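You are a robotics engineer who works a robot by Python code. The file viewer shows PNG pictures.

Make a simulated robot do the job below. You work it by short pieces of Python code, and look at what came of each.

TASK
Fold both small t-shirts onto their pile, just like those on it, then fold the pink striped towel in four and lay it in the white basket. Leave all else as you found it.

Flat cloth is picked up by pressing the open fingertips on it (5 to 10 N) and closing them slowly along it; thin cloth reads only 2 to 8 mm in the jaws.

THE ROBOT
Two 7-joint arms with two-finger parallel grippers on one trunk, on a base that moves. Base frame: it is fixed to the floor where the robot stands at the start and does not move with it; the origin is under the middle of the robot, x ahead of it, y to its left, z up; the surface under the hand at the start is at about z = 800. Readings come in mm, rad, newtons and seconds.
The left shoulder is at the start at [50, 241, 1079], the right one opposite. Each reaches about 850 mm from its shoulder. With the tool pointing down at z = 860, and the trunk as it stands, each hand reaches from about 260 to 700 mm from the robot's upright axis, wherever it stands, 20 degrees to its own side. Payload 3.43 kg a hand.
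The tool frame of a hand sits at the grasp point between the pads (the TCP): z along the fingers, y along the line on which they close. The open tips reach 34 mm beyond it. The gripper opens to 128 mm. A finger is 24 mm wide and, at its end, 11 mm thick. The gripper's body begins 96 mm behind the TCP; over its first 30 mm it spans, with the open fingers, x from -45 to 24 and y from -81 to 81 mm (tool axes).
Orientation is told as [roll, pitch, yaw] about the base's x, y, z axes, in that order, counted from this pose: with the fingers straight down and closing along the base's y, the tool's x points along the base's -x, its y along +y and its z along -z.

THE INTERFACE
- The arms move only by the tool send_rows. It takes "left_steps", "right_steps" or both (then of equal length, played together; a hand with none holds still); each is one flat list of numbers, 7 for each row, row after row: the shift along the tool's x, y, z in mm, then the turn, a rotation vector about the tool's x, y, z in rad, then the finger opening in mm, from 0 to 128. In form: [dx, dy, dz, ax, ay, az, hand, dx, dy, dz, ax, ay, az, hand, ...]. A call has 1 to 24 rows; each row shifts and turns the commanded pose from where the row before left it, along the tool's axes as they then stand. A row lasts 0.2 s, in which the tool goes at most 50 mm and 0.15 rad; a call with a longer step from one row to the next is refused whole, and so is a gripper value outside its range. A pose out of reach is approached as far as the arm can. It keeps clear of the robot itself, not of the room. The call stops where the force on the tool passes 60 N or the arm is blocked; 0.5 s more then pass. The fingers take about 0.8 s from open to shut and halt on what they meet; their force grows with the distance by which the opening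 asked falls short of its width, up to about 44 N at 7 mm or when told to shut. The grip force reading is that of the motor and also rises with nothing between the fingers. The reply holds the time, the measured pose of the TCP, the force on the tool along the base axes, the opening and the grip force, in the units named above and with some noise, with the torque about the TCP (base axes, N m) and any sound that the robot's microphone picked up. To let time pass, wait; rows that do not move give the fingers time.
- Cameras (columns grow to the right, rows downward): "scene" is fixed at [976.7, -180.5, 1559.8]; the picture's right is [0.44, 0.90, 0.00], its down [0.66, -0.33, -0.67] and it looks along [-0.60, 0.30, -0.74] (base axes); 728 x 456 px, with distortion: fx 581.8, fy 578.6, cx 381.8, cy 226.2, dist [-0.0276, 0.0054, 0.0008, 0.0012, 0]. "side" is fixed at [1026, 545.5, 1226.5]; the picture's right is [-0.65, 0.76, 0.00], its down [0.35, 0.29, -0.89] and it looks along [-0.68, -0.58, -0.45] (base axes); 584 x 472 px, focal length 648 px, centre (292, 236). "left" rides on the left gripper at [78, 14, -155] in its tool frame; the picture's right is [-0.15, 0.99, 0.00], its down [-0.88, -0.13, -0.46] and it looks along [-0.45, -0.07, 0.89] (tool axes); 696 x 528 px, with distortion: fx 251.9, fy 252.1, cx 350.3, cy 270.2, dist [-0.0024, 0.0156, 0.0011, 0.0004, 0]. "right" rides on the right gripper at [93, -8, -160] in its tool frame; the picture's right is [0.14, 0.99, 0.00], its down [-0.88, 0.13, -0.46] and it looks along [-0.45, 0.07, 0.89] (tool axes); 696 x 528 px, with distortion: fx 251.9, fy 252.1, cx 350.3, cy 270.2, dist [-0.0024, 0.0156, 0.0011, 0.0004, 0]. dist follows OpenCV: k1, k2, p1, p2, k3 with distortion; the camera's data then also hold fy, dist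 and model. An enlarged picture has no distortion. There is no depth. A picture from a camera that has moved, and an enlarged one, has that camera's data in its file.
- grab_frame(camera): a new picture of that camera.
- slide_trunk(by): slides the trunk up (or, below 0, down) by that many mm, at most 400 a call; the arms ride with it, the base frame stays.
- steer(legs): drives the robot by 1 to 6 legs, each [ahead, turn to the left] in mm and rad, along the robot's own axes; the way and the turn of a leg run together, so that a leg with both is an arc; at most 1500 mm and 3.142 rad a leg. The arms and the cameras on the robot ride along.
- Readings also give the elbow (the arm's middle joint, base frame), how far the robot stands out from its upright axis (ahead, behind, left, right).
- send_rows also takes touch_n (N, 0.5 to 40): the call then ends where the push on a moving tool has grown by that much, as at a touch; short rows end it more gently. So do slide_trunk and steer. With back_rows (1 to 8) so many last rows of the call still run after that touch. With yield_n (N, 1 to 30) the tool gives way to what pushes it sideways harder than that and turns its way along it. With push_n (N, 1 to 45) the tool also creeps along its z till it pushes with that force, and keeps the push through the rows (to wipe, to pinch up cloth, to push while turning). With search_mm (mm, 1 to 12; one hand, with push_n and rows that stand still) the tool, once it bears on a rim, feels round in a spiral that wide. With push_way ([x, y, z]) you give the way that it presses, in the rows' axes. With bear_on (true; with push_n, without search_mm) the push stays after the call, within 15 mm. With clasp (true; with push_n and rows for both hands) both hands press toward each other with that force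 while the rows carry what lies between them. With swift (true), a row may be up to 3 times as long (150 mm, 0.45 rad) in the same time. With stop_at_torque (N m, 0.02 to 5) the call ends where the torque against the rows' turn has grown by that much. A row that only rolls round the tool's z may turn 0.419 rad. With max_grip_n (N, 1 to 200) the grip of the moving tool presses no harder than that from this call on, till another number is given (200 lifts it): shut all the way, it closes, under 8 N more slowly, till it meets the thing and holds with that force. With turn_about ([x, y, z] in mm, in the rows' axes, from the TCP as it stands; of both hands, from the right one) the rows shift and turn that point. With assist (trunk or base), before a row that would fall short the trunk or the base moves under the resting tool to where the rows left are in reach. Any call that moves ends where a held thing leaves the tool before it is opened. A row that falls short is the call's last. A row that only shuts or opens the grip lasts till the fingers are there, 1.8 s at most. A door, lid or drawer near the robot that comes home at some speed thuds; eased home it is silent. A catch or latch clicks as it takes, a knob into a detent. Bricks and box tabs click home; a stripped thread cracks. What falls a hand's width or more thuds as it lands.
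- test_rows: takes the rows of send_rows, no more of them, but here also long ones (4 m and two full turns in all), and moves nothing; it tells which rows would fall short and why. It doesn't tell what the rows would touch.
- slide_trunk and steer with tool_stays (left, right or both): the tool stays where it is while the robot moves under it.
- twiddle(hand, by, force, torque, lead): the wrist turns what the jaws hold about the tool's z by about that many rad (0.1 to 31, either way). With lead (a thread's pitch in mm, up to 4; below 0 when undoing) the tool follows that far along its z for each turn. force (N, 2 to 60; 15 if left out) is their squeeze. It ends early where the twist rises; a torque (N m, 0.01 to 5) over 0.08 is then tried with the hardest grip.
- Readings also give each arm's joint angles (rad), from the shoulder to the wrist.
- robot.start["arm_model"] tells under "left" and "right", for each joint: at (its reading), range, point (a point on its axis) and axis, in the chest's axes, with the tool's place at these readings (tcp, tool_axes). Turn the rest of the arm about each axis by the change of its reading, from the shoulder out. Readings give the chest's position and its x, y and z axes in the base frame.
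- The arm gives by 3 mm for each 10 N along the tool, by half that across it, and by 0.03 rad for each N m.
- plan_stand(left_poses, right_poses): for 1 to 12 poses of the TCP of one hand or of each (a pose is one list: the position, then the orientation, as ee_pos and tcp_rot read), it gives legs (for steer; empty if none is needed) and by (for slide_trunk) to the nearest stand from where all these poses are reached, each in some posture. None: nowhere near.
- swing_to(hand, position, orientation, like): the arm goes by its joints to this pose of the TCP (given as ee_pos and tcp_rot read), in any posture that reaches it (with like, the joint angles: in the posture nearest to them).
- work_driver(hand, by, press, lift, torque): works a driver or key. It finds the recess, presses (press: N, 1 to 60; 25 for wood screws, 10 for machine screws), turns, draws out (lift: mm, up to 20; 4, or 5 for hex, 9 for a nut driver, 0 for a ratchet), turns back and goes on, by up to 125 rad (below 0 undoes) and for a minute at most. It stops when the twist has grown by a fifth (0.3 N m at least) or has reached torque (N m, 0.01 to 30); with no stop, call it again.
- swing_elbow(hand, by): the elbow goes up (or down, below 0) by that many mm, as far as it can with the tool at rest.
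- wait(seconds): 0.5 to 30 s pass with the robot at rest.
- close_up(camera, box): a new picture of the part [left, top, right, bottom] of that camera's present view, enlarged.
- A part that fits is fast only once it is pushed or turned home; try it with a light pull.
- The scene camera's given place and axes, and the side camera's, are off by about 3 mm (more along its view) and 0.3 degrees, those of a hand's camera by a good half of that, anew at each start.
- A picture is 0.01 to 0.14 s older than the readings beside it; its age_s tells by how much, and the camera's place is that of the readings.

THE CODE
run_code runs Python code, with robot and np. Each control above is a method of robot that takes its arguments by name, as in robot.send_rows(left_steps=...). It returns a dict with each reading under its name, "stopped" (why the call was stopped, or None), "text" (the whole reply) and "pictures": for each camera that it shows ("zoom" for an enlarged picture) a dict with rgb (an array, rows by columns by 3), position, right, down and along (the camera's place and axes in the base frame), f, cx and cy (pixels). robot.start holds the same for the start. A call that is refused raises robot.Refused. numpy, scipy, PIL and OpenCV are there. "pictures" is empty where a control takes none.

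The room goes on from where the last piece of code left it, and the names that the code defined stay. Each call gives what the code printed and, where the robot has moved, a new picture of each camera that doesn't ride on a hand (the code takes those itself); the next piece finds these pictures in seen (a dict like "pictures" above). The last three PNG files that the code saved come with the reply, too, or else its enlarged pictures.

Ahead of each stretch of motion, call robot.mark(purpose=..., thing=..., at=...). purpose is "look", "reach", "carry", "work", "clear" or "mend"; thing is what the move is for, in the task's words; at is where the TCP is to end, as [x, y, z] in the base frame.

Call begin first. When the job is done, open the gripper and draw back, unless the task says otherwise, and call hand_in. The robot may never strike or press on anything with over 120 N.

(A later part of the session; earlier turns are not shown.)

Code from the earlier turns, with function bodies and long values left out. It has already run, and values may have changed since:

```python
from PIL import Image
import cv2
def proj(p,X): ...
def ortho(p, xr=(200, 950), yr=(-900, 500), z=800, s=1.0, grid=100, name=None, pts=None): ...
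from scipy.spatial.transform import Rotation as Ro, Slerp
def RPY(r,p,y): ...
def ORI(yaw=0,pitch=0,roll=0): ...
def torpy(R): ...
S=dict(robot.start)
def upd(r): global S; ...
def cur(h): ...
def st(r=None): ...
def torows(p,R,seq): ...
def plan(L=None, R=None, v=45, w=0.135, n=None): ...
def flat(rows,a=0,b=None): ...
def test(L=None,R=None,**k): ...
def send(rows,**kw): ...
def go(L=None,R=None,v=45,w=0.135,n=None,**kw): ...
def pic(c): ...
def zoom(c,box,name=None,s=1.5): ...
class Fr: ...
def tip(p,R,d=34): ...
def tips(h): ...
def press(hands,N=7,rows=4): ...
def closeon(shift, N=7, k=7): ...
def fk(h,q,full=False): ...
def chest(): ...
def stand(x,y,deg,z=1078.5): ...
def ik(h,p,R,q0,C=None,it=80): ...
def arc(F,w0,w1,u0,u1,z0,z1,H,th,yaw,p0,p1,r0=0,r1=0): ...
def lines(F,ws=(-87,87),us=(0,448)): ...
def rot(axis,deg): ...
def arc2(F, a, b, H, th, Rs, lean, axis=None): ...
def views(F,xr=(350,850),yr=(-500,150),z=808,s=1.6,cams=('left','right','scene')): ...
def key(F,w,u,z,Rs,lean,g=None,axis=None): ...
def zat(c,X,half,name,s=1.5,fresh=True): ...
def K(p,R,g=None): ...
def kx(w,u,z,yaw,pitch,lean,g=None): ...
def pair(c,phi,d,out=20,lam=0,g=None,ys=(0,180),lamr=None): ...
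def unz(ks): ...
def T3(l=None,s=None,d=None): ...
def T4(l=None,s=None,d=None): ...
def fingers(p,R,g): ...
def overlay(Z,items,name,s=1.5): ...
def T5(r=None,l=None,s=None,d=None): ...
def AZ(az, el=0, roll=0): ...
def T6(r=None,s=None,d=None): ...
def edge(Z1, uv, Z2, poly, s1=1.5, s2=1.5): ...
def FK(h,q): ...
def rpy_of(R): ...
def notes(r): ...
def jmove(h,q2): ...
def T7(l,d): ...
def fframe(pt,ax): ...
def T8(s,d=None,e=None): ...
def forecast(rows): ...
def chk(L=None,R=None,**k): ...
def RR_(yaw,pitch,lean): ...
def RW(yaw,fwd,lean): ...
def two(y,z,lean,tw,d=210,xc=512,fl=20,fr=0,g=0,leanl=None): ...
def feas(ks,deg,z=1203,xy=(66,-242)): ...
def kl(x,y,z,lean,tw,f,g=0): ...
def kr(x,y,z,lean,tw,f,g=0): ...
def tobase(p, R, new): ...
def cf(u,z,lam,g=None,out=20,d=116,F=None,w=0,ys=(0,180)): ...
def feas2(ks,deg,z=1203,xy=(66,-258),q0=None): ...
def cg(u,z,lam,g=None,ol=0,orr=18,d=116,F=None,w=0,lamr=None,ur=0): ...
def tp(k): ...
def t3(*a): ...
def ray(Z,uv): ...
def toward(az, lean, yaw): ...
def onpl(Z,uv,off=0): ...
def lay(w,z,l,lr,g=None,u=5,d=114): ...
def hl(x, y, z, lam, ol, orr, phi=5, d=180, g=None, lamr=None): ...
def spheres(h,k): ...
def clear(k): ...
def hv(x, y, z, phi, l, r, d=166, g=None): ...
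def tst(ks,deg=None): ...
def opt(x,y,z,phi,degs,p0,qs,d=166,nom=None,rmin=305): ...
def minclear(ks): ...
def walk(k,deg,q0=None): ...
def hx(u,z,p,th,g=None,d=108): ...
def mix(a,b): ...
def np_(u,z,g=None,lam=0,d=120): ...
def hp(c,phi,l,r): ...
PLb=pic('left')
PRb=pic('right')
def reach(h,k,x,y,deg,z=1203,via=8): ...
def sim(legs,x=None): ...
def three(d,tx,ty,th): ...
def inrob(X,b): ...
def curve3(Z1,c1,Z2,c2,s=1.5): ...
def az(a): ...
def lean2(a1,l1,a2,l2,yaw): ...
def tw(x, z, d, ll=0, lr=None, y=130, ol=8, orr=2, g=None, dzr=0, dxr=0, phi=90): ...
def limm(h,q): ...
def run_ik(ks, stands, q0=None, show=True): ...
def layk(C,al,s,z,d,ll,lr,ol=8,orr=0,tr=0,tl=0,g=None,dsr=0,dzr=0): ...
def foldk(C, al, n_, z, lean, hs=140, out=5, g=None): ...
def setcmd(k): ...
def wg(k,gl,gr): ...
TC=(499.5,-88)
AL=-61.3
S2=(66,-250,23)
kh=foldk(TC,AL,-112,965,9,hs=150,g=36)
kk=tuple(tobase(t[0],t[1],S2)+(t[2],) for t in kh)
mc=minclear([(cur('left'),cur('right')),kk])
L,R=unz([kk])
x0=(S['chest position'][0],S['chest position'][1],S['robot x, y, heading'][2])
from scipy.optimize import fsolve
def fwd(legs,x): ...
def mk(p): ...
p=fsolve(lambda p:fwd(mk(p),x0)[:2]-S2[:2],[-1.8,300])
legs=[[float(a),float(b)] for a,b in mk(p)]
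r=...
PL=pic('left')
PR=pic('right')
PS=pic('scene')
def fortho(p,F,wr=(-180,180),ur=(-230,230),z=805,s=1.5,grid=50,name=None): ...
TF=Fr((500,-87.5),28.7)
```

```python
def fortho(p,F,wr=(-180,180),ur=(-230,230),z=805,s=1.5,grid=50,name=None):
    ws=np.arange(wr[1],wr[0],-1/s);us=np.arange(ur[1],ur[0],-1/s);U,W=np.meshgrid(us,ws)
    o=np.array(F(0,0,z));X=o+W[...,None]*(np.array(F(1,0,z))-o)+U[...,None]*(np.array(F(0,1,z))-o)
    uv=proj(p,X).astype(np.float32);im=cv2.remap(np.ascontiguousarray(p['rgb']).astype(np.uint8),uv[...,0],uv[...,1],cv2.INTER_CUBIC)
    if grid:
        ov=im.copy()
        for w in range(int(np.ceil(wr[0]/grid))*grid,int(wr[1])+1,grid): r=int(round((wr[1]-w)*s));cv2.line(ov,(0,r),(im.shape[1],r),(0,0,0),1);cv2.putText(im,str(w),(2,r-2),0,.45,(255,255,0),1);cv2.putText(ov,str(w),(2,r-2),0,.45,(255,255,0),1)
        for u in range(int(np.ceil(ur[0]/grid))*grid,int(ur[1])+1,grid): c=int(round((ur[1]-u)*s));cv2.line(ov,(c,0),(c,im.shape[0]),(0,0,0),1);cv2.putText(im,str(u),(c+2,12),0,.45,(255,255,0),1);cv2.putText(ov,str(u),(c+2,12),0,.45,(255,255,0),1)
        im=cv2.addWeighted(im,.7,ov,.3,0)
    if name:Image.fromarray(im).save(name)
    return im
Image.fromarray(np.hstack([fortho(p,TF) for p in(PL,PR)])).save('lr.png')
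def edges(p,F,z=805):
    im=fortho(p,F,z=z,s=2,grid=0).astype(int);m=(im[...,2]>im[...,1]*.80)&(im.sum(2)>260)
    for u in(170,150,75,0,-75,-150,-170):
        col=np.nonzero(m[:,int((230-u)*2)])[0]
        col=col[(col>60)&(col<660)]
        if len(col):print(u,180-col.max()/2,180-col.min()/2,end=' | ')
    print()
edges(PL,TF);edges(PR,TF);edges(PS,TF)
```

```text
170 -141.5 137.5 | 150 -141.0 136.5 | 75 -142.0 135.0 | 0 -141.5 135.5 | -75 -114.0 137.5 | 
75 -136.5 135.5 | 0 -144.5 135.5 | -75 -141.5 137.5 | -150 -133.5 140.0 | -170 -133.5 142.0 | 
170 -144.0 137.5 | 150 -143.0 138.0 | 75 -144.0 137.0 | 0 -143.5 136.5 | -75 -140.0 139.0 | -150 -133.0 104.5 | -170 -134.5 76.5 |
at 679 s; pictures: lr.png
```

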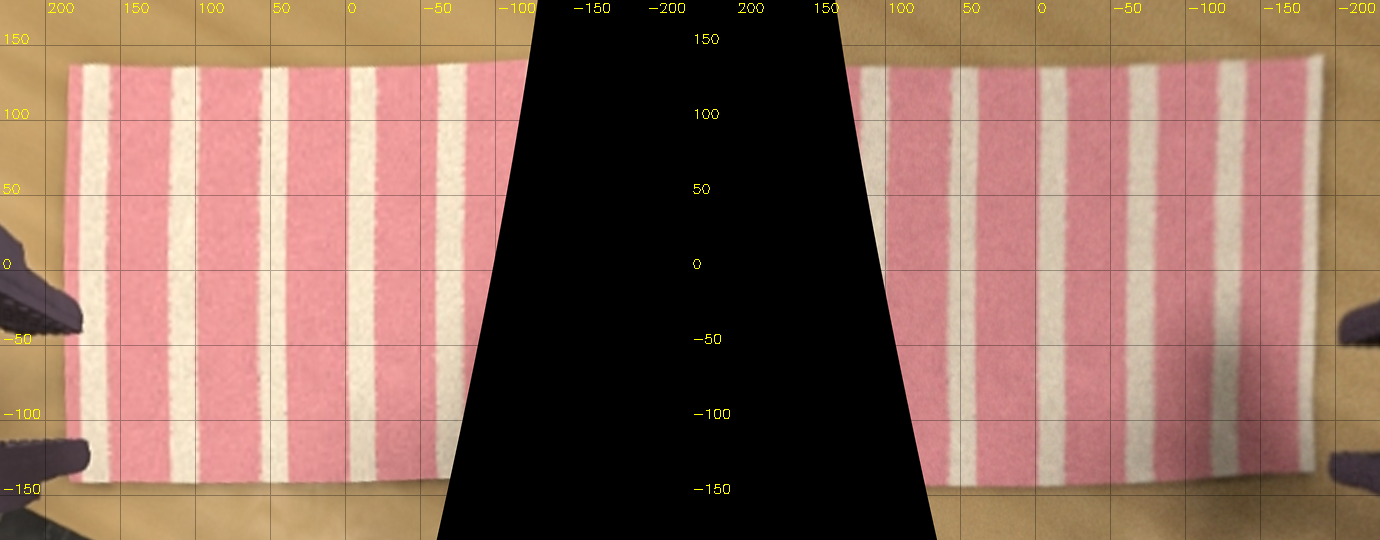

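```python
ZT=rot((0,0,1),28.7)
def fk2(wl,wr,z,lean,g=None,ul=150,ur=-148,out=2,leanr=None):
    return K(TF(wl,ul,z),ZT@RW(90,lean,-out),g),K(TF(wr,ur,z),ZT@RW(-90,lean if leanr is None else leanr,out),g)
ks=[fk2(-130,-123,811,9,36)]
L,R=unz(ks)
arc=[fk2(-98,-92,868,6),fk2(-52,-46,918,2),fk2(8,13,930,-3,ul=148,ur=-150),fk2(66,70,895,-8,ul=147,ur=-151),fk2(101,104,828,-12,ul=146,ur=-152)]
La,Ra=unz(ks+arc);chk(La,Ra)
if chk(L,R,v=40):
    r=go(L,R,v=40);st()
Zl=zat('left',TF(-130,150,805),120,'tl.png');Zr=zat('right',TF(-123,-148,805),120,'r.png')
```

```text
14 rows; every row is in reach
   left lowest elbow (3, array([ 170.,  246., 1134.])) limit margin (np.float64(0.12), 'j4', 0) q end [ 1.39  0.27 -1.62  0.84 -1.48  1.53 -0.91]
   right lowest elbow (13, array([ 486., -332., 1157.])) limit margin (np.float64(0.17), 'j4', 0) q end [ 1.43  0.04 -1.86  0.37 -1.26  1.53 -1.36]
4 rows; every row is in reach
   left lowest elbow (3, array([ 170.,  246., 1134.])) limit margin (np.float64(0.12), 'j4', 0) q end [ 1.31  0.69 -1.82  2.31 -2.17  1.41  0.24]
   right lowest elbow (3, array([ 495., -574., 1194.])) limit margin (np.float64(0.17), 'j4', 0) q end [ 1.56  0.84 -2.06  2.25 -2.06  1.13 -0.13]
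t 680.1 stop None base [64.3, -259.6, 0.401] chest [66.8, -257.0, 1206.9]
  left [308.9 -20.1 844. ] rpy [ -8.8   2.1 118.5] F [-3.   0.7 -0.6] w 36.0 gf 0.0 elb [167.0, 247.0, 1131.0] q [ 1.28  0.69 -1.8   2.3  -2.18  1.42  0.22]
  right [ 459.4 -279.6  844.4] rpy [  8.9   1.9 -61.3] F [0.3 0.8 0.4] w 36.3 gf 0.1 elb [495.0, -575.0, 1191.0] q [ 1.54  0.84 -2.04  2.24 -2.07  1.14 -0.14]
at 680 s; pictures: scene, side, tl.png, r.png
```

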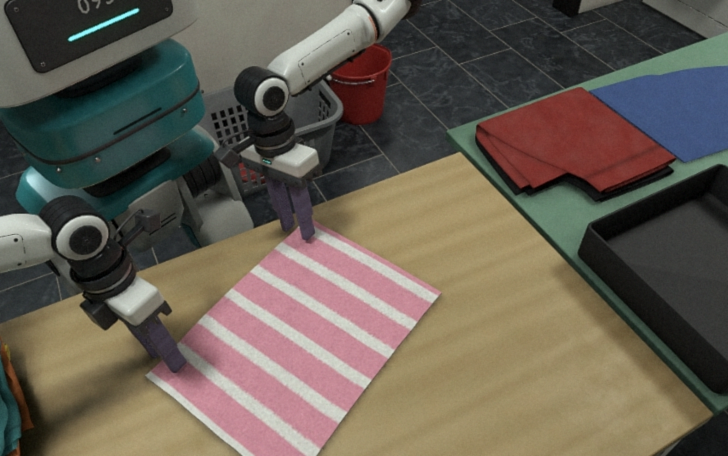

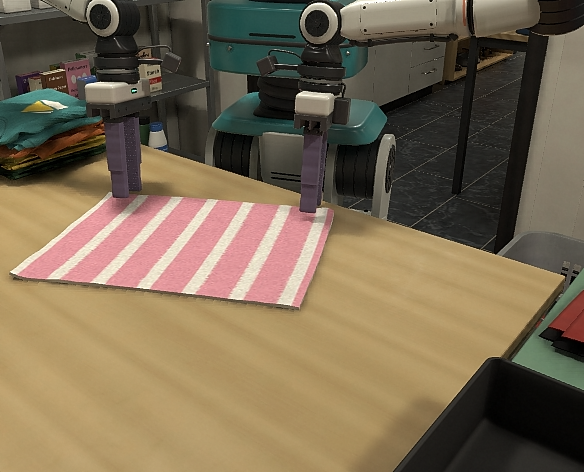

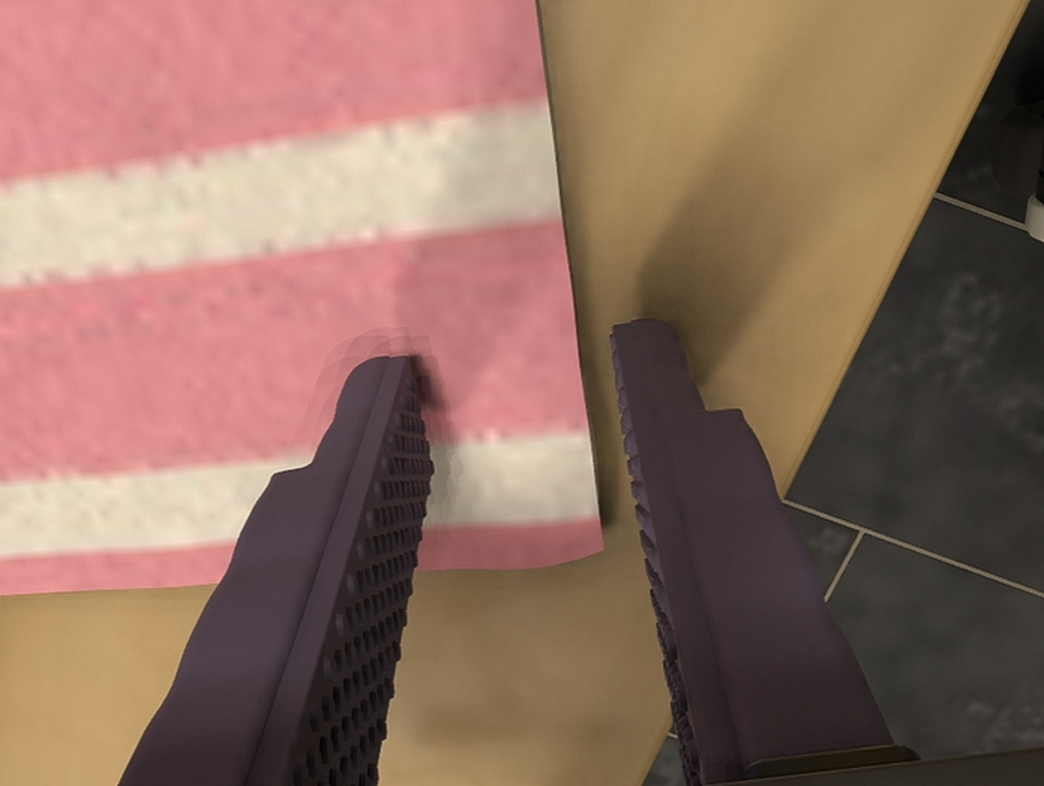

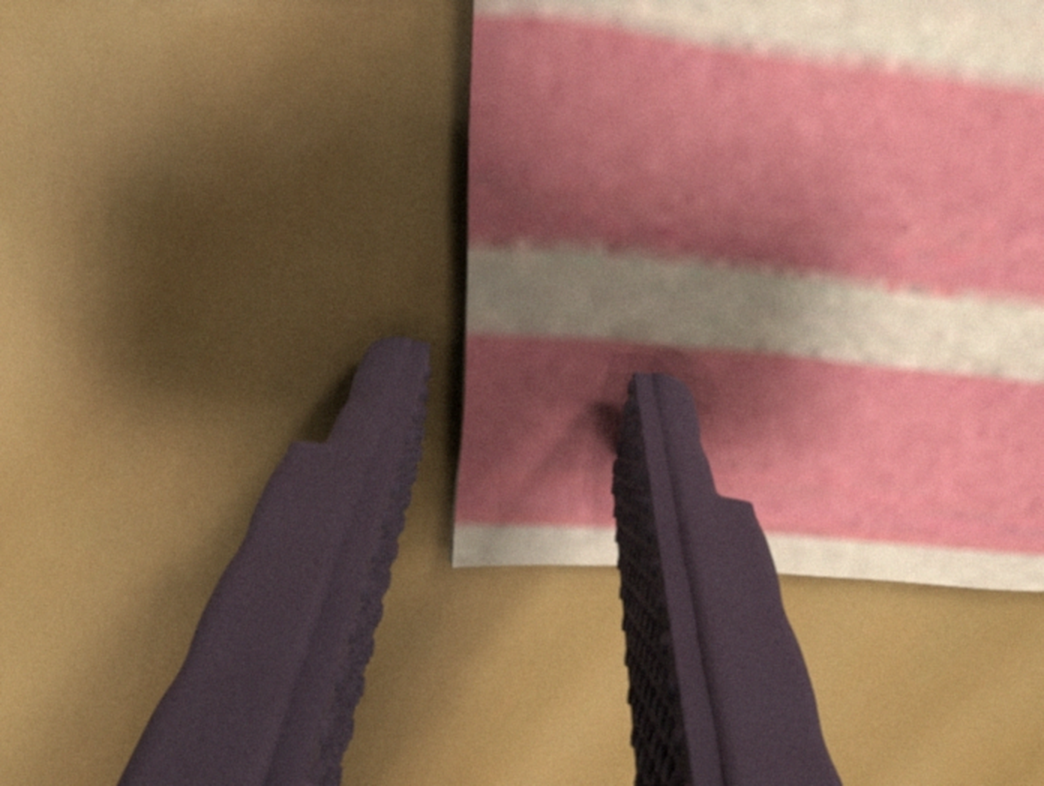

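```python
r=press(['left','right'],7,5);print(tips('left').round(1),tips('right').round(1),S['left_ft_force'],S['right_ft_force'])
r=closeon({'left':-13,'right':13},7);st()
def inF(F,X): d=np.array(X[:2])-np.array(F(0,0,0))[:2];return np.round([d@F.w,d@F.u,X[2]],1)
print(inF(TF,tips('left')),inF(TF,tips('right')))
Zl=zat('left',TF(-130,150,805),120,'tl.png');Zr=zat('right',TF(-123,-148,805),120,'r.png');zat('scene',TF(-123,-148,815),50,'ts.png')
```

```text
[314.8 -17.6 804.6] [ 463.4 -275.7  804.8] [-3.2, 1.3, 7.4] [-1.2, -3.0, 9.8]
t 683.5 stop None base [64.3, -259.6, 0.401] chest [65.6, -257.4, 1207.0]
  left [321.2 -13.6 837.4] rpy [ -9.    2.2 118.6] F [-4.5 -1.8  5.4] w 4.6 gf 7.4 elb [167.0, 247.0, 1129.0] q [ 1.27  0.7  -1.8   2.25 -2.18  1.39  0.18]
  right [ 471.6 -272.6  838.9] rpy [  9.4   2.  -61.2] F [-3.4 -5.2  8.6] w 4.0 gf 44.2 elb [497.0, -570.0, 1188.0] q [ 1.52  0.82 -2.03  2.18 -2.06  1.13 -0.17]
[-116.   149.4  803.8] [-108.3 -147.5  805.4]
at 684 s; pictures: scene, side, tl.png, r.png, ts.png
```

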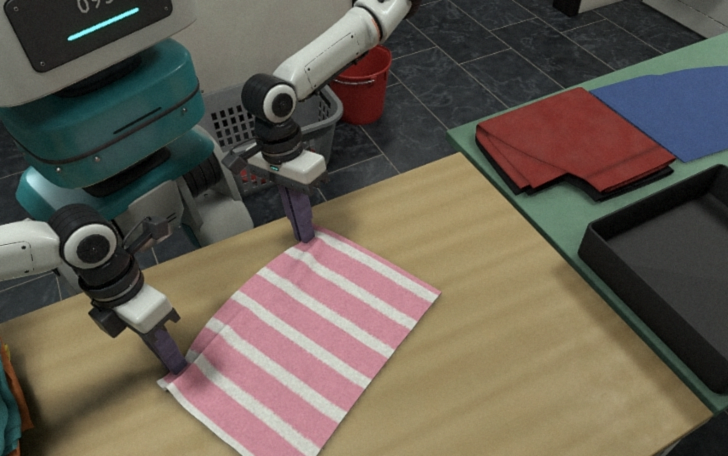

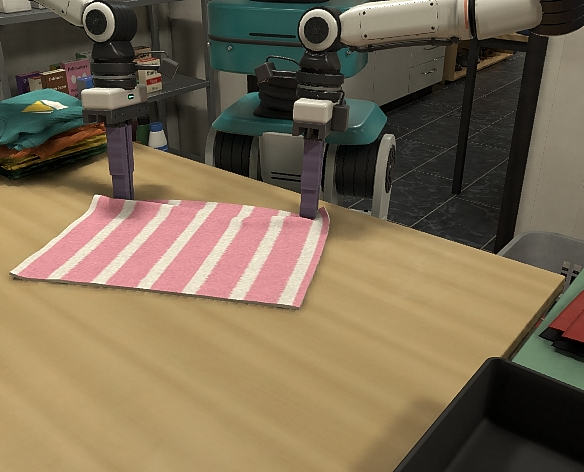

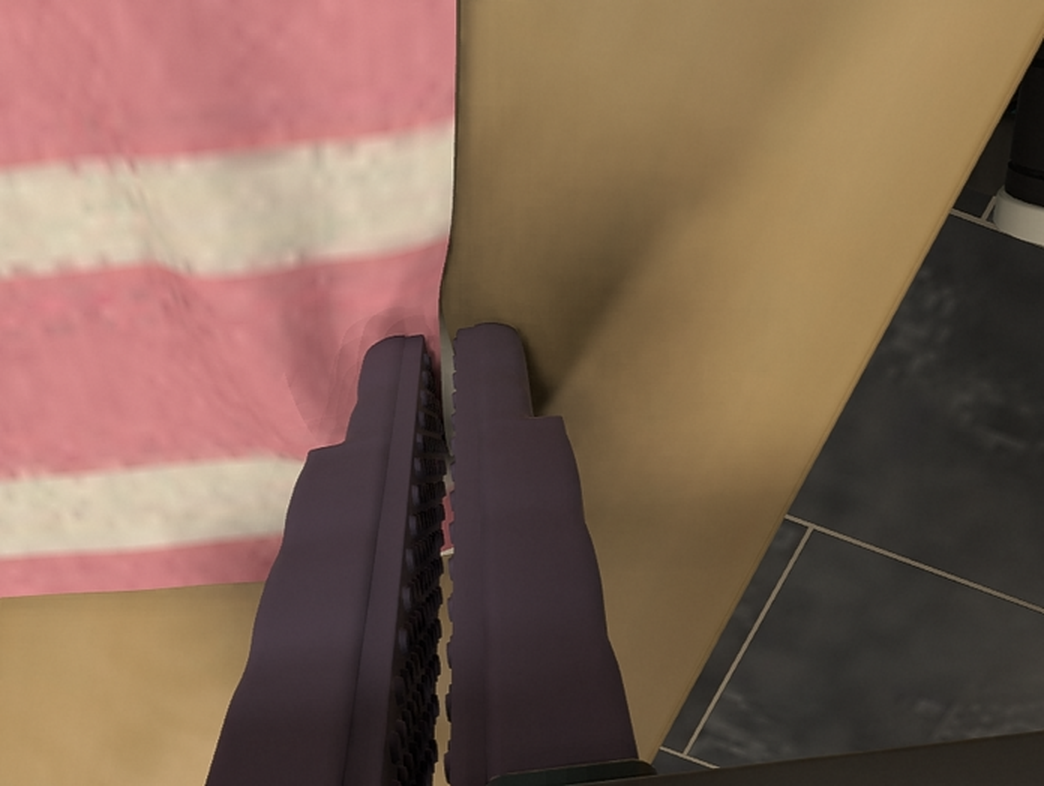

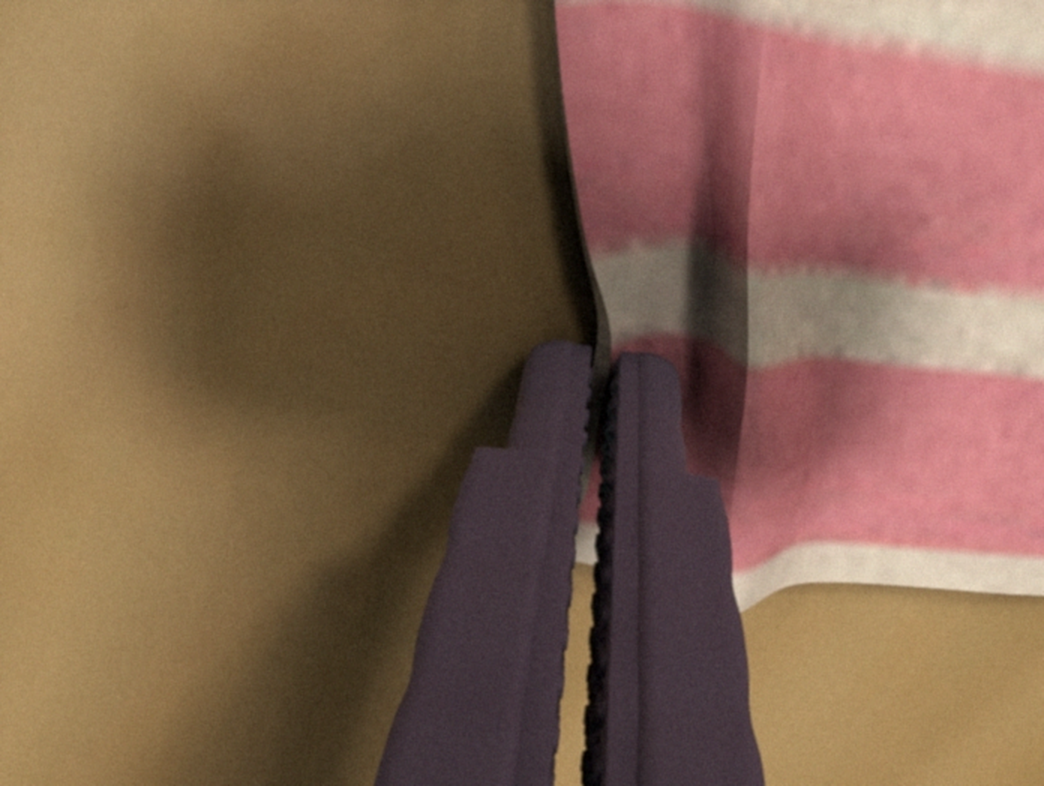

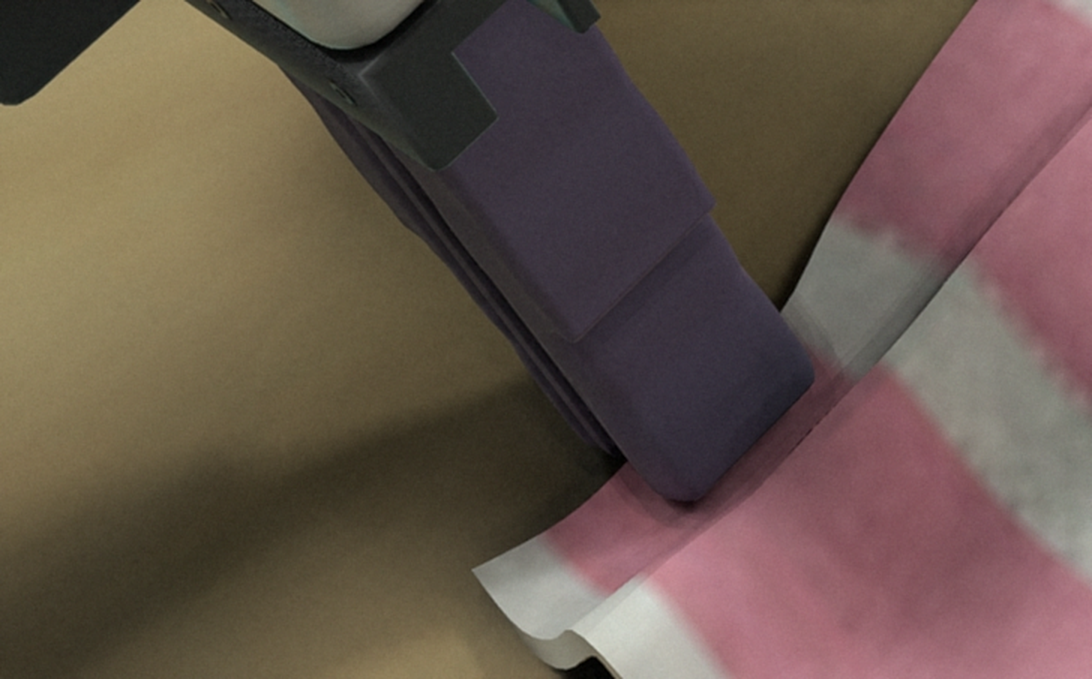

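```python
arc=[fk2(-100,-94,862,6),fk2(-56,-52,918,2),fk2(4,9,936,-3,ul=148,ur=-150),fk2(62,68,902,-8,ul=147,ur=-151)]
L,R=unz(arc)
robot.mark(purpose='work',thing='pink striped towel, first fold',at=[float(v) for v in TF(105,0,860)])
if chk(L,R,v=26):
    r=go(L,R,v=26);st()
Zi=zoom('side',[0,120,400,330],'ti.png');Zs=zoom('scene',[150,200,480,456],'ts.png')
PL=pic('left');PR=pic('right');Image.fromarray(np.hstack([PL['rgb'],PR['rgb']])).save('lr.png')
```

```text
12 rows; every row is in reach
   left lowest elbow (0, array([ 166.,  249., 1142.])) limit margin (np.float64(0.26), 'j4', 0) q end [ 1.49  0.47 -1.56  1.31 -1.5   1.58 -0.63]
   right lowest elbow (0, array([ 496., -570., 1199.])) limit margin (np.float64(0.33), 'j4', 0) q end [ 1.63  0.37 -1.82  1.08 -1.31  1.49 -1.  ]
t 686.5 stop None base [64.3, -259.6, 0.401] chest [66.5, -256.8, 1205.1]
  left [488.3  75.7 932.3] rpy [  8.3   1.9 118.6] F [-3.4  0.   0.4] w 4.0 gf 5.6 elb [234.0, 207.0, 1177.0] q [ 1.47  0.46 -1.54  1.3  -1.52  1.6  -0.64]
  right [ 637.2 -184.7  930.4] rpy [ -8.1   1.7 -61.6] F [-1.4 -1.3 -2. ] w 2.6 gf 43.9 elb [516.0, -429.0, 1212.0] q [ 1.61  0.36 -1.8   1.07 -1.33  1.5  -0.99]
at 687 s; pictures: scene, side, ti.png, ts.png, lr.png
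```

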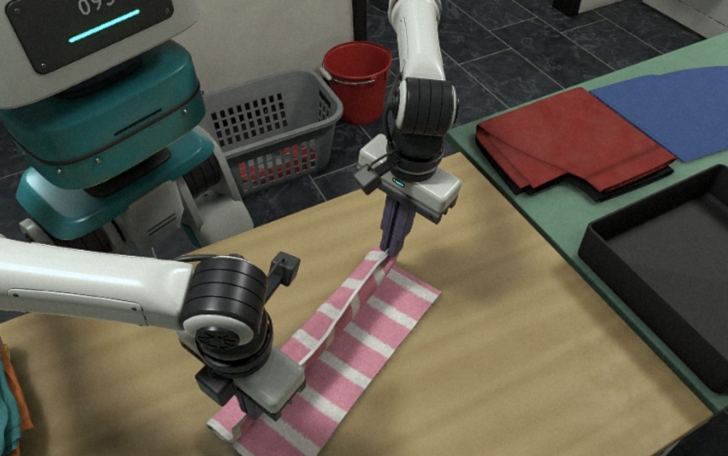

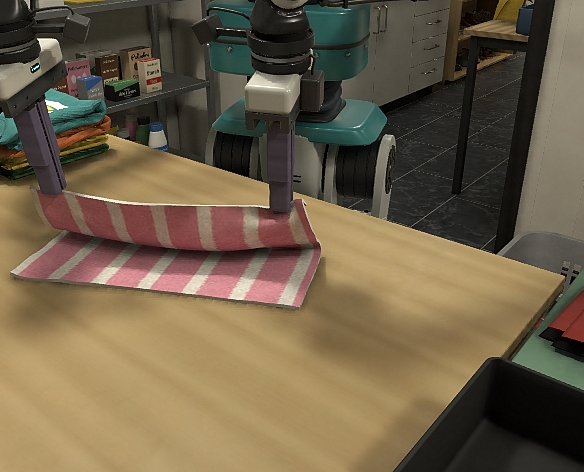

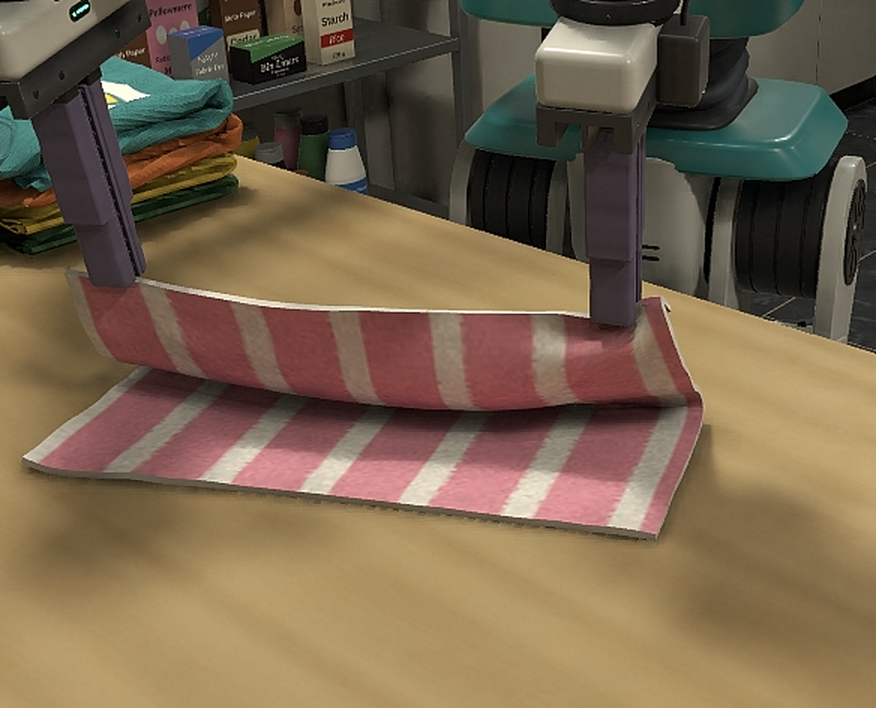

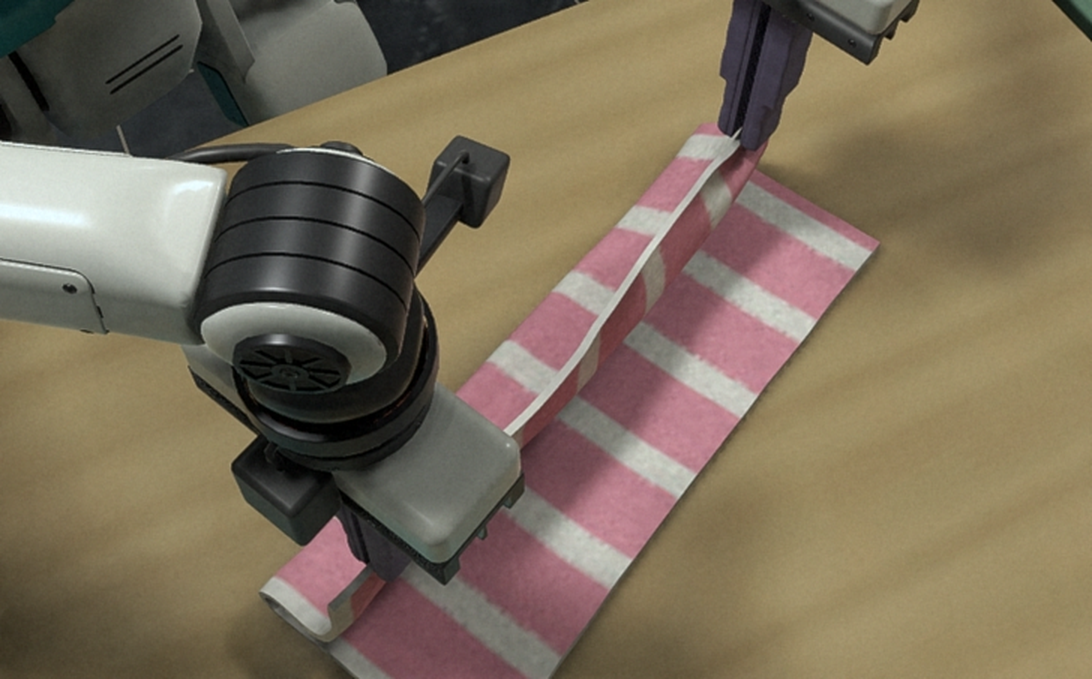

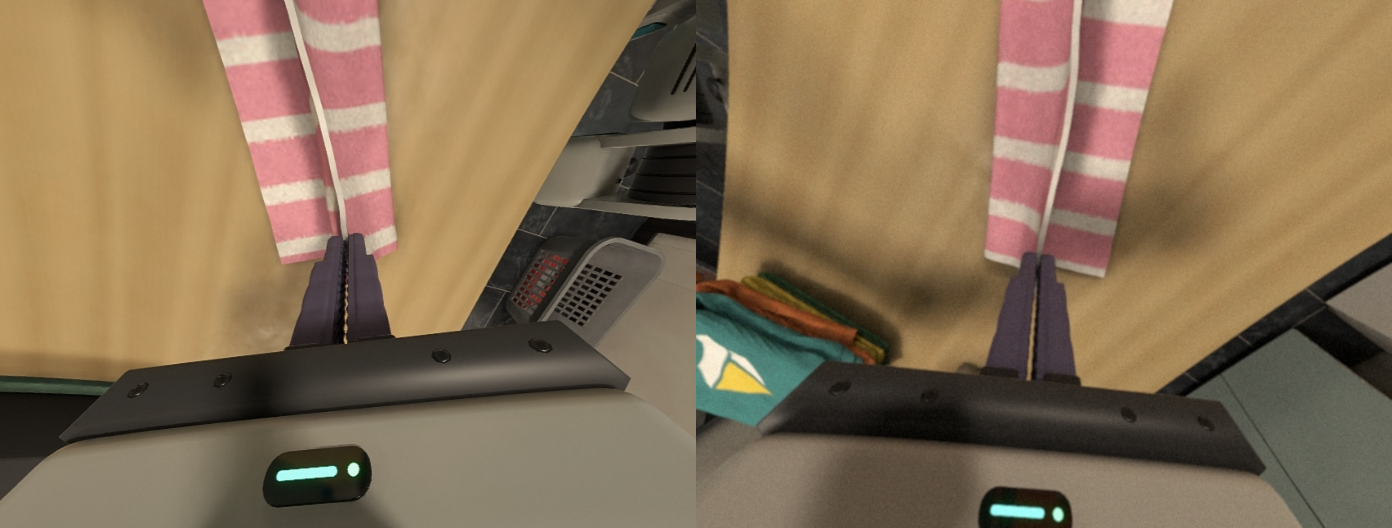

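```python
ks=[fk2(98,104,866,-11,ul=147,ur=-152,leanr=-6),fk2(119,124,825,-14,ul=146,ur=-153,leanr=-5)]
L,R=unz(ks)
if chk(L,R,v=20):
    r=go(L,R,v=20);st();print(inF(TF,tips('left')),inF(TF,tips('right')))
Zi=zoom('side',[180,190,380,330],'ti.png');Zs=zoom('scene',[180,230,480,456],'ts.png')
PL=pic('left');PR=pic('right');Image.fromarray(np.hstack([fortho(p,TF,wr=(-60,200),z=812) for p in(PL,PR)])).save('lr.png')
```

```text
6 rows; every row is in reach
   left lowest elbow (5, array([ 292.,  118., 1143.])) limit margin (np.float64(0.41), 'j6', 0) q end [ 1.37  0.12 -1.56  0.52 -1.51  1.59 -1.08]
   right lowest elbow (5, array([ 500., -365., 1163.])) limit margin (np.float64(0.53), 'j6', 0) q end [ 1.45  0.15 -1.81  0.6  -1.36  1.4  -1.24]
t 688.9 stop None base [64.3, -259.6, 0.401] chest [66.8, -256.8, 1205.1]
  left [541.5 102.9 858.7] rpy [ 13.7   2.  118.9] F [-2.4  0.4  1.3] w 4.0 gf 6.0 elb [292.0, 119.0, 1143.0] q [ 1.37  0.12 -1.56  0.52 -1.51  1.58 -1.08]
  right [ 685.7 -162.5  858.3] rpy [ -5.2   2.3 -61. ] F [-1.1 -1.9 -1.1] w 2.6 gf 43.9 elb [500.0, -365.0, 1162.0] q [ 1.45  0.15 -1.8   0.59 -1.36  1.4  -1.25]
[119.8 145.9 825.7] [ 123.8 -153.6  824.5]
at 689 s; pictures: scene, side, ti.png, ts.png, lr.png
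```

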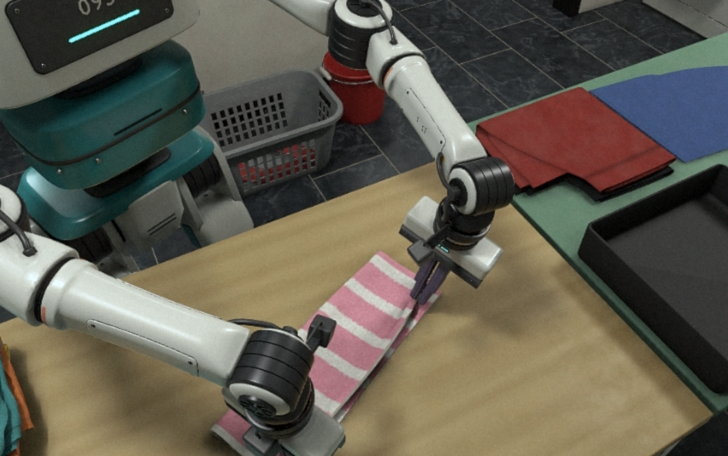

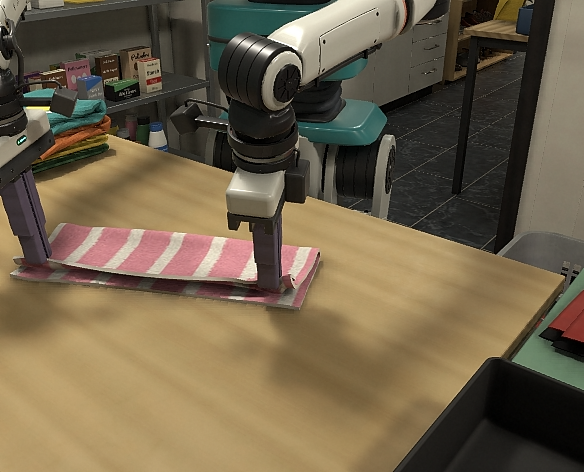

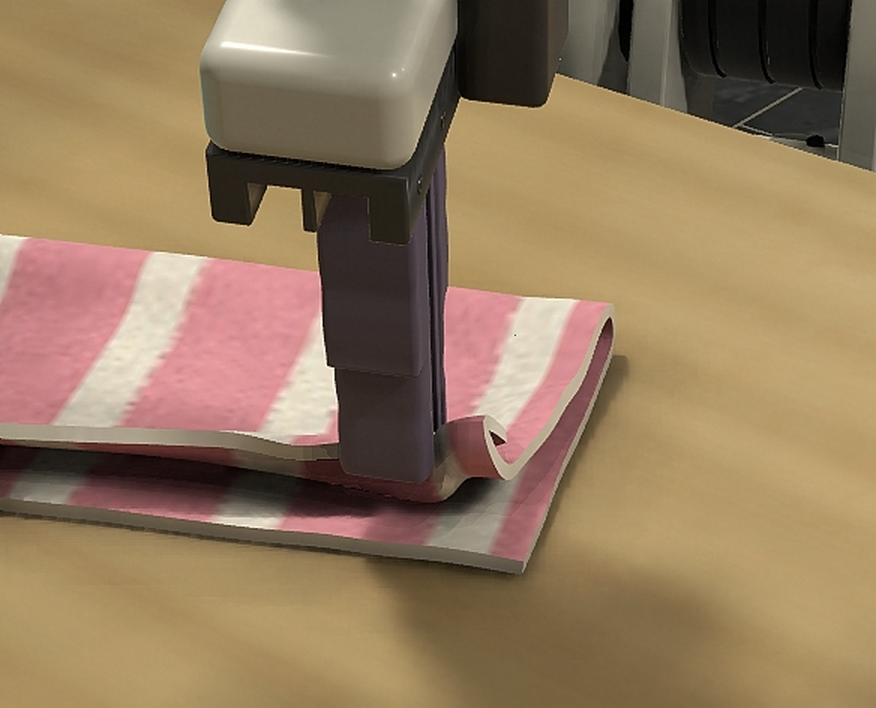

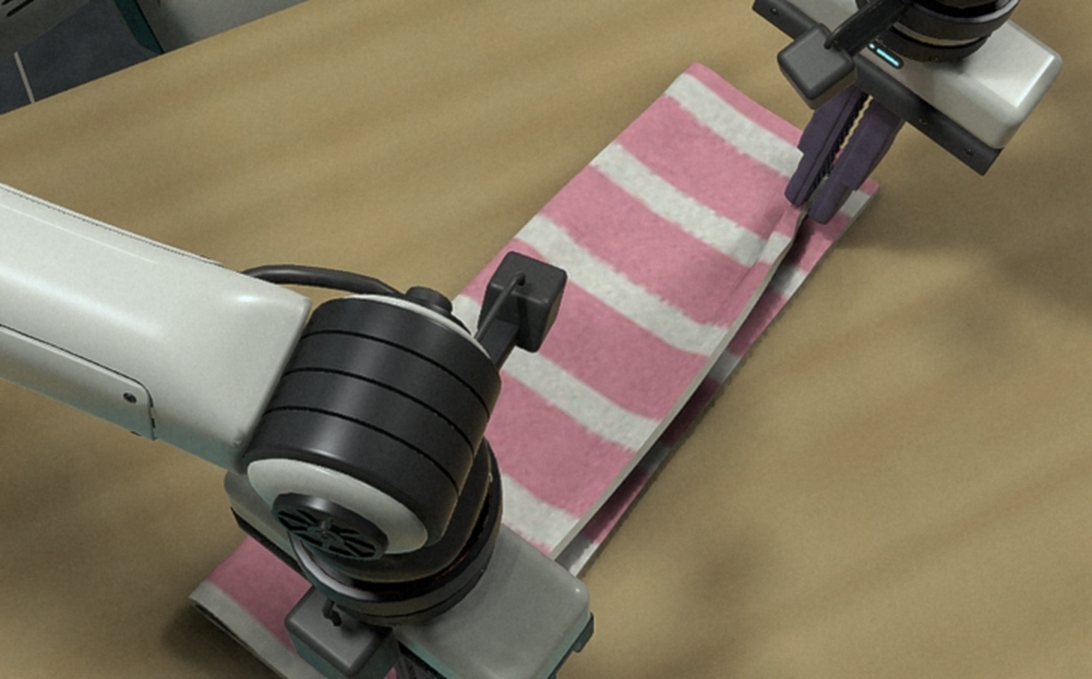

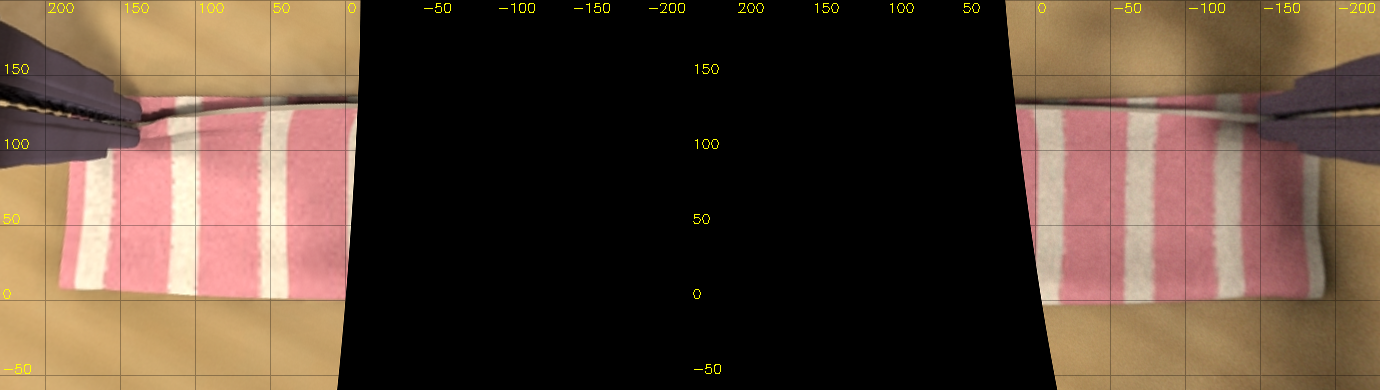

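```python
ks=[fk2(122,127,826,-13,26,ul=146,ur=-153,leanr=-4),fk2(124,128,866,-10,26,ul=146,ur=-153,leanr=-2),fk2(80,72,935,0,36,ul=175,ur=-178,leanr=6)]
L,R=unz(ks)
robot.mark(purpose='clear',thing='pink striped towel',at=[float(v) for v in TF(75,0,970)])
if chk(L,R,v=35,n=[3,2,0]):
    r=go(L,R,v=35,n=[3,2,0]);st()
Zi=zoom('side',[200,210,360,330],'ti.png');Zs=zoom('scene',[180,230,480,456],'ts.png')
PL=pic('left');PR=pic('right');Image.fromarray(np.hstack([fortho(p,TF,wr=(-60,200),z=812) for p in(PL,PR)])).save('lr.png')
```

```text
8 rows; every row is in reach
   left lowest elbow (0, array([ 291.,  121., 1143.])) limit margin (np.float64(0.42), 'j6', 4) q end [ 1.54  0.59 -1.53  1.47 -1.58  1.56 -0.59]
   right lowest elbow (0, array([ 500., -366., 1163.])) limit margin (np.float64(0.56), 'j2', 0) q end [ 1.73  0.61 -1.82  1.47 -1.47  1.33 -0.82]
t 691.1 stop None base [64.3, -259.6, 0.401] chest [67.0, -256.9, 1209.9]
  left [485.6 104.6 968.9] rpy [ -0.4   1.8 118.8] F [-2.5  0.6 -0.7] w 35.6 gf 0.0 elb [206.0, 232.0, 1201.0] q [ 1.54  0.59 -1.54  1.47 -1.59  1.56 -0.58]
  right [ 646.2 -211.7  968.8] rpy [  6.1   2.  -61.2] F [-0.5 -0.8 -1.4] w 35.6 gf 0.0 elb [512.0, -505.0, 1248.0] q [ 1.74  0.61 -1.84  1.47 -1.46  1.31 -0.82]
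at 691 s; pictures: scene, side, ti.png, ts.png, lr.png
```

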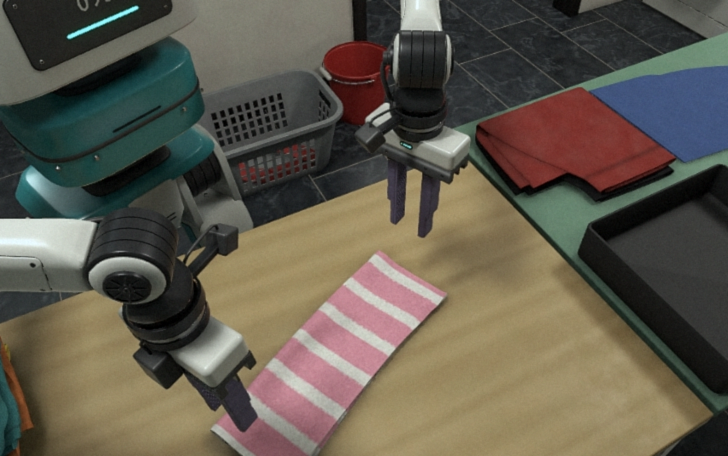

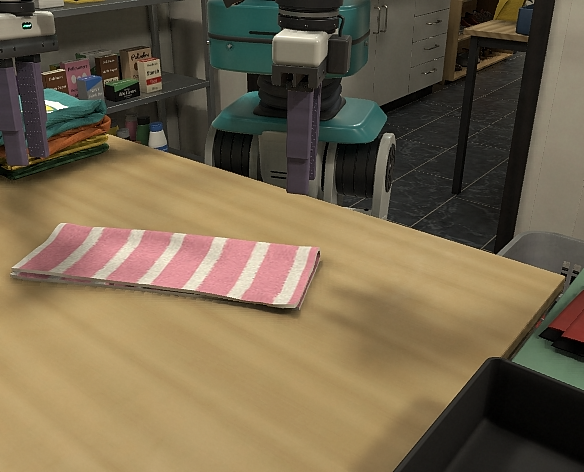

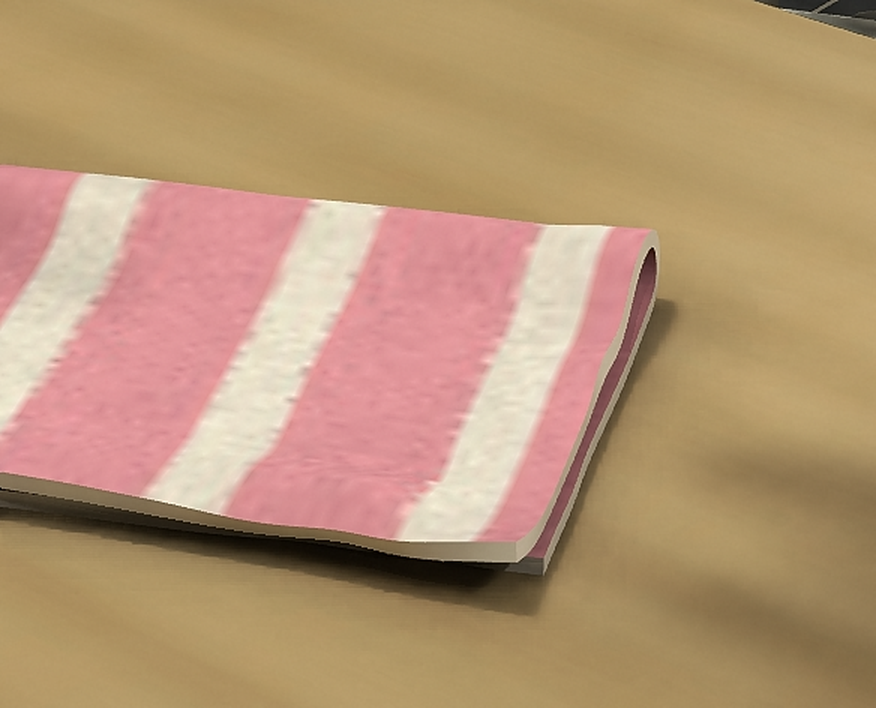

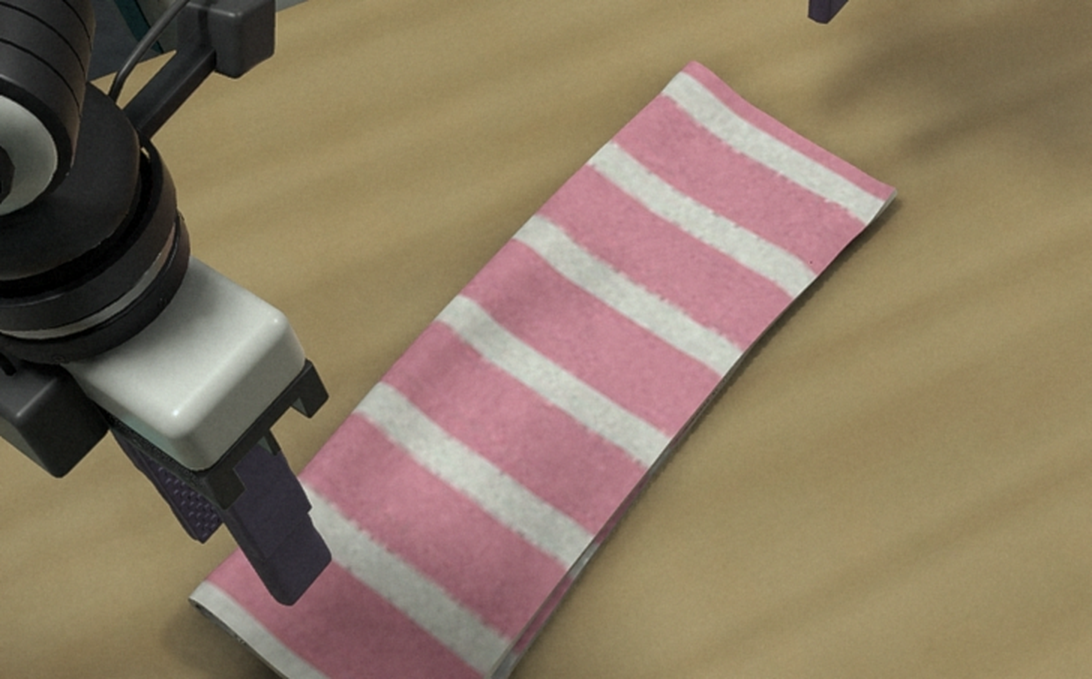

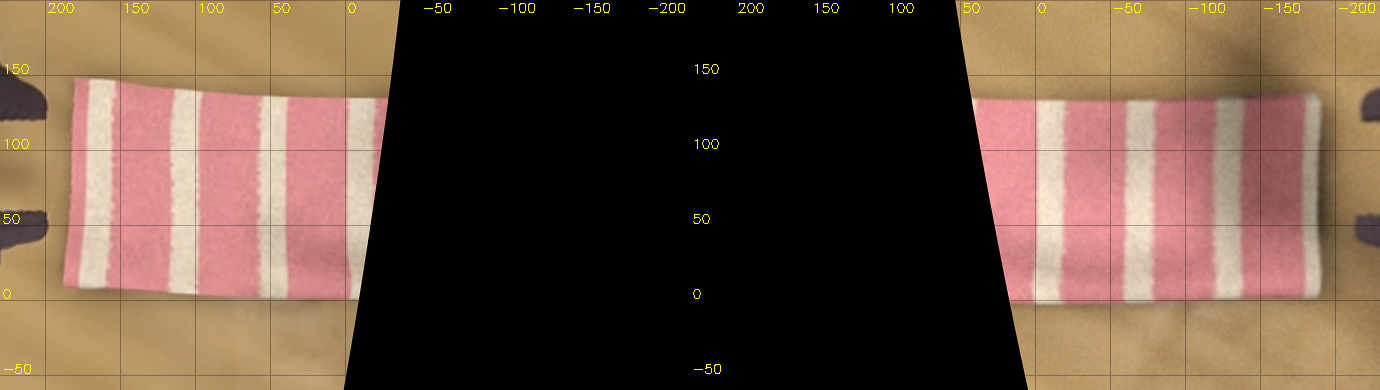

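```python
cs=[t3((PLb,a),(PRb,b)) for a,b in [((94,243),(851,466)),((273,198),(696,458)),((326,441),(739,227)),((159,462),(897,264))]]
for c in cs:print(c)
print('floor',t3((PLb,(146,262)),(PRb,(815,447))),t3((PLb,(190,447)),(PRb,(853,277))))
def rk(w,u,z,lw,lu,g=None,yaw=0): return K(TF(w,u,z),ZT@RW(yaw,lw,lu),g)
for hd in (23,33):
  for lw,lu in [(15,0),(20,-12),(20,10),(10,20)]:
    print(hd,lw,lu,end=' ')
    ks=[(None,rk(68,-175,808,10,10)),(None,rk(70,0,985,15,0)),(None,rk(76,160,835,lw,lu)),(None,rk(68,15,812,32,0))]
    q=np.array(S['right_joint angles']);o=[]
    c2,A2=stand(66.7,-257,hd,1205);p0,R0=fk('right',q)[:2]
    for _,k in ks:
        p1=A2.T@(k[0]-c2);R1=A2.T@k[1];rv=Ro.from_matrix(R0.T@R1).as_rotvec()
        for t in np.linspace(.2,1,5): q,e1,e2=ik('right',p0+(p1-p0)*t,R0@Ro.from_rotvec(rv*t).as_matrix(),q,(np.zeros(3),np.eye(3)),it=25)
        p0,R0=p1,R1;m,i=limm('right',q);o.append('%d/%.2fj%d e%.1f'%(e1+e2*300,m,i,q[3]))
    print(' | '.join(o))
```

```text
(array([ 894.6, -681.7,  855.7]), [3.0, 3.0])
(array([ 674.7, -697.3,  838. ]), [1.2, 1.2])
(array([ 662.7, -432.3,  842.4]), [0.9, 0.9])
(array([ 888.6, -426.2,  852.2]), [1.7, 1.7])
floor (array([ 880.6, -667.9,  819. ]), [1.1, 1.1]) (array([ 882.1, -435.9,  815.5]), [2.2, 2.2])
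23 15 0 0/0.58j7 e1.5 | 0/0.62j2 e1.5 | 0/0.05j2 e0.9 | 0/0.40j3 e1.6
23 20 -12 0/0.02j5 e1.9 | 0/0.48j4 e2.0 | 0/0.03j2 e1.3 | 17/0.02j3 e1.7
23 20 10 212/0.02j3 e1.9 | 24/0.02j3 e2.1 | 124/0.02j2 e1.5 | 177/0.02j3 e1.6
23 10 20 332/0.02j3 e1.7 | 167/0.02j3 e1.9 | 258/0.02j2 e1.5 | 356/0.02j2 e1.5
33 15 0 337/0.02j3 e0.6 | 366/0.02j3 e1.8 | 408/0.02j2 e1.5 | 501/0.02j2 e0.8
33 20 -12 code14:25: RuntimeWarning: divide by zero encountered in scalar divide
  q=np.clip(q+d*min(1,.3/np.abs(d).max()),rg[:,0]+.02,rg[:,1]-.02)
415/0.02j4 e0.1 | 491/0.02j2 e0.4 | 621/0.02j2 e1.6 | 593/0.02j4 e0.1
33 20 10 467/0.14j6 e0.4 | 213/0.02j4 e0.1 | 377/0.16j6 e0.4 | 379/0.02j6 e0.1
33 10 20 478/0.02j4 e0.1 | 289/0.13j6 e0.4 | 416/0.02j6 e0.1 | 342/0.14j6 e0.4
at 691 s; pictures: none, as the robot has not moved
```

```python
print(FK('right',np.array(S['right_joint angles']))[0],cur('right')[0])
```

```text
[ 646.19094046 -211.67666147  969.47588351] [ 646.2 -211.7  968.8]
at 691 s; pictures: none, as the robot has not moved
```

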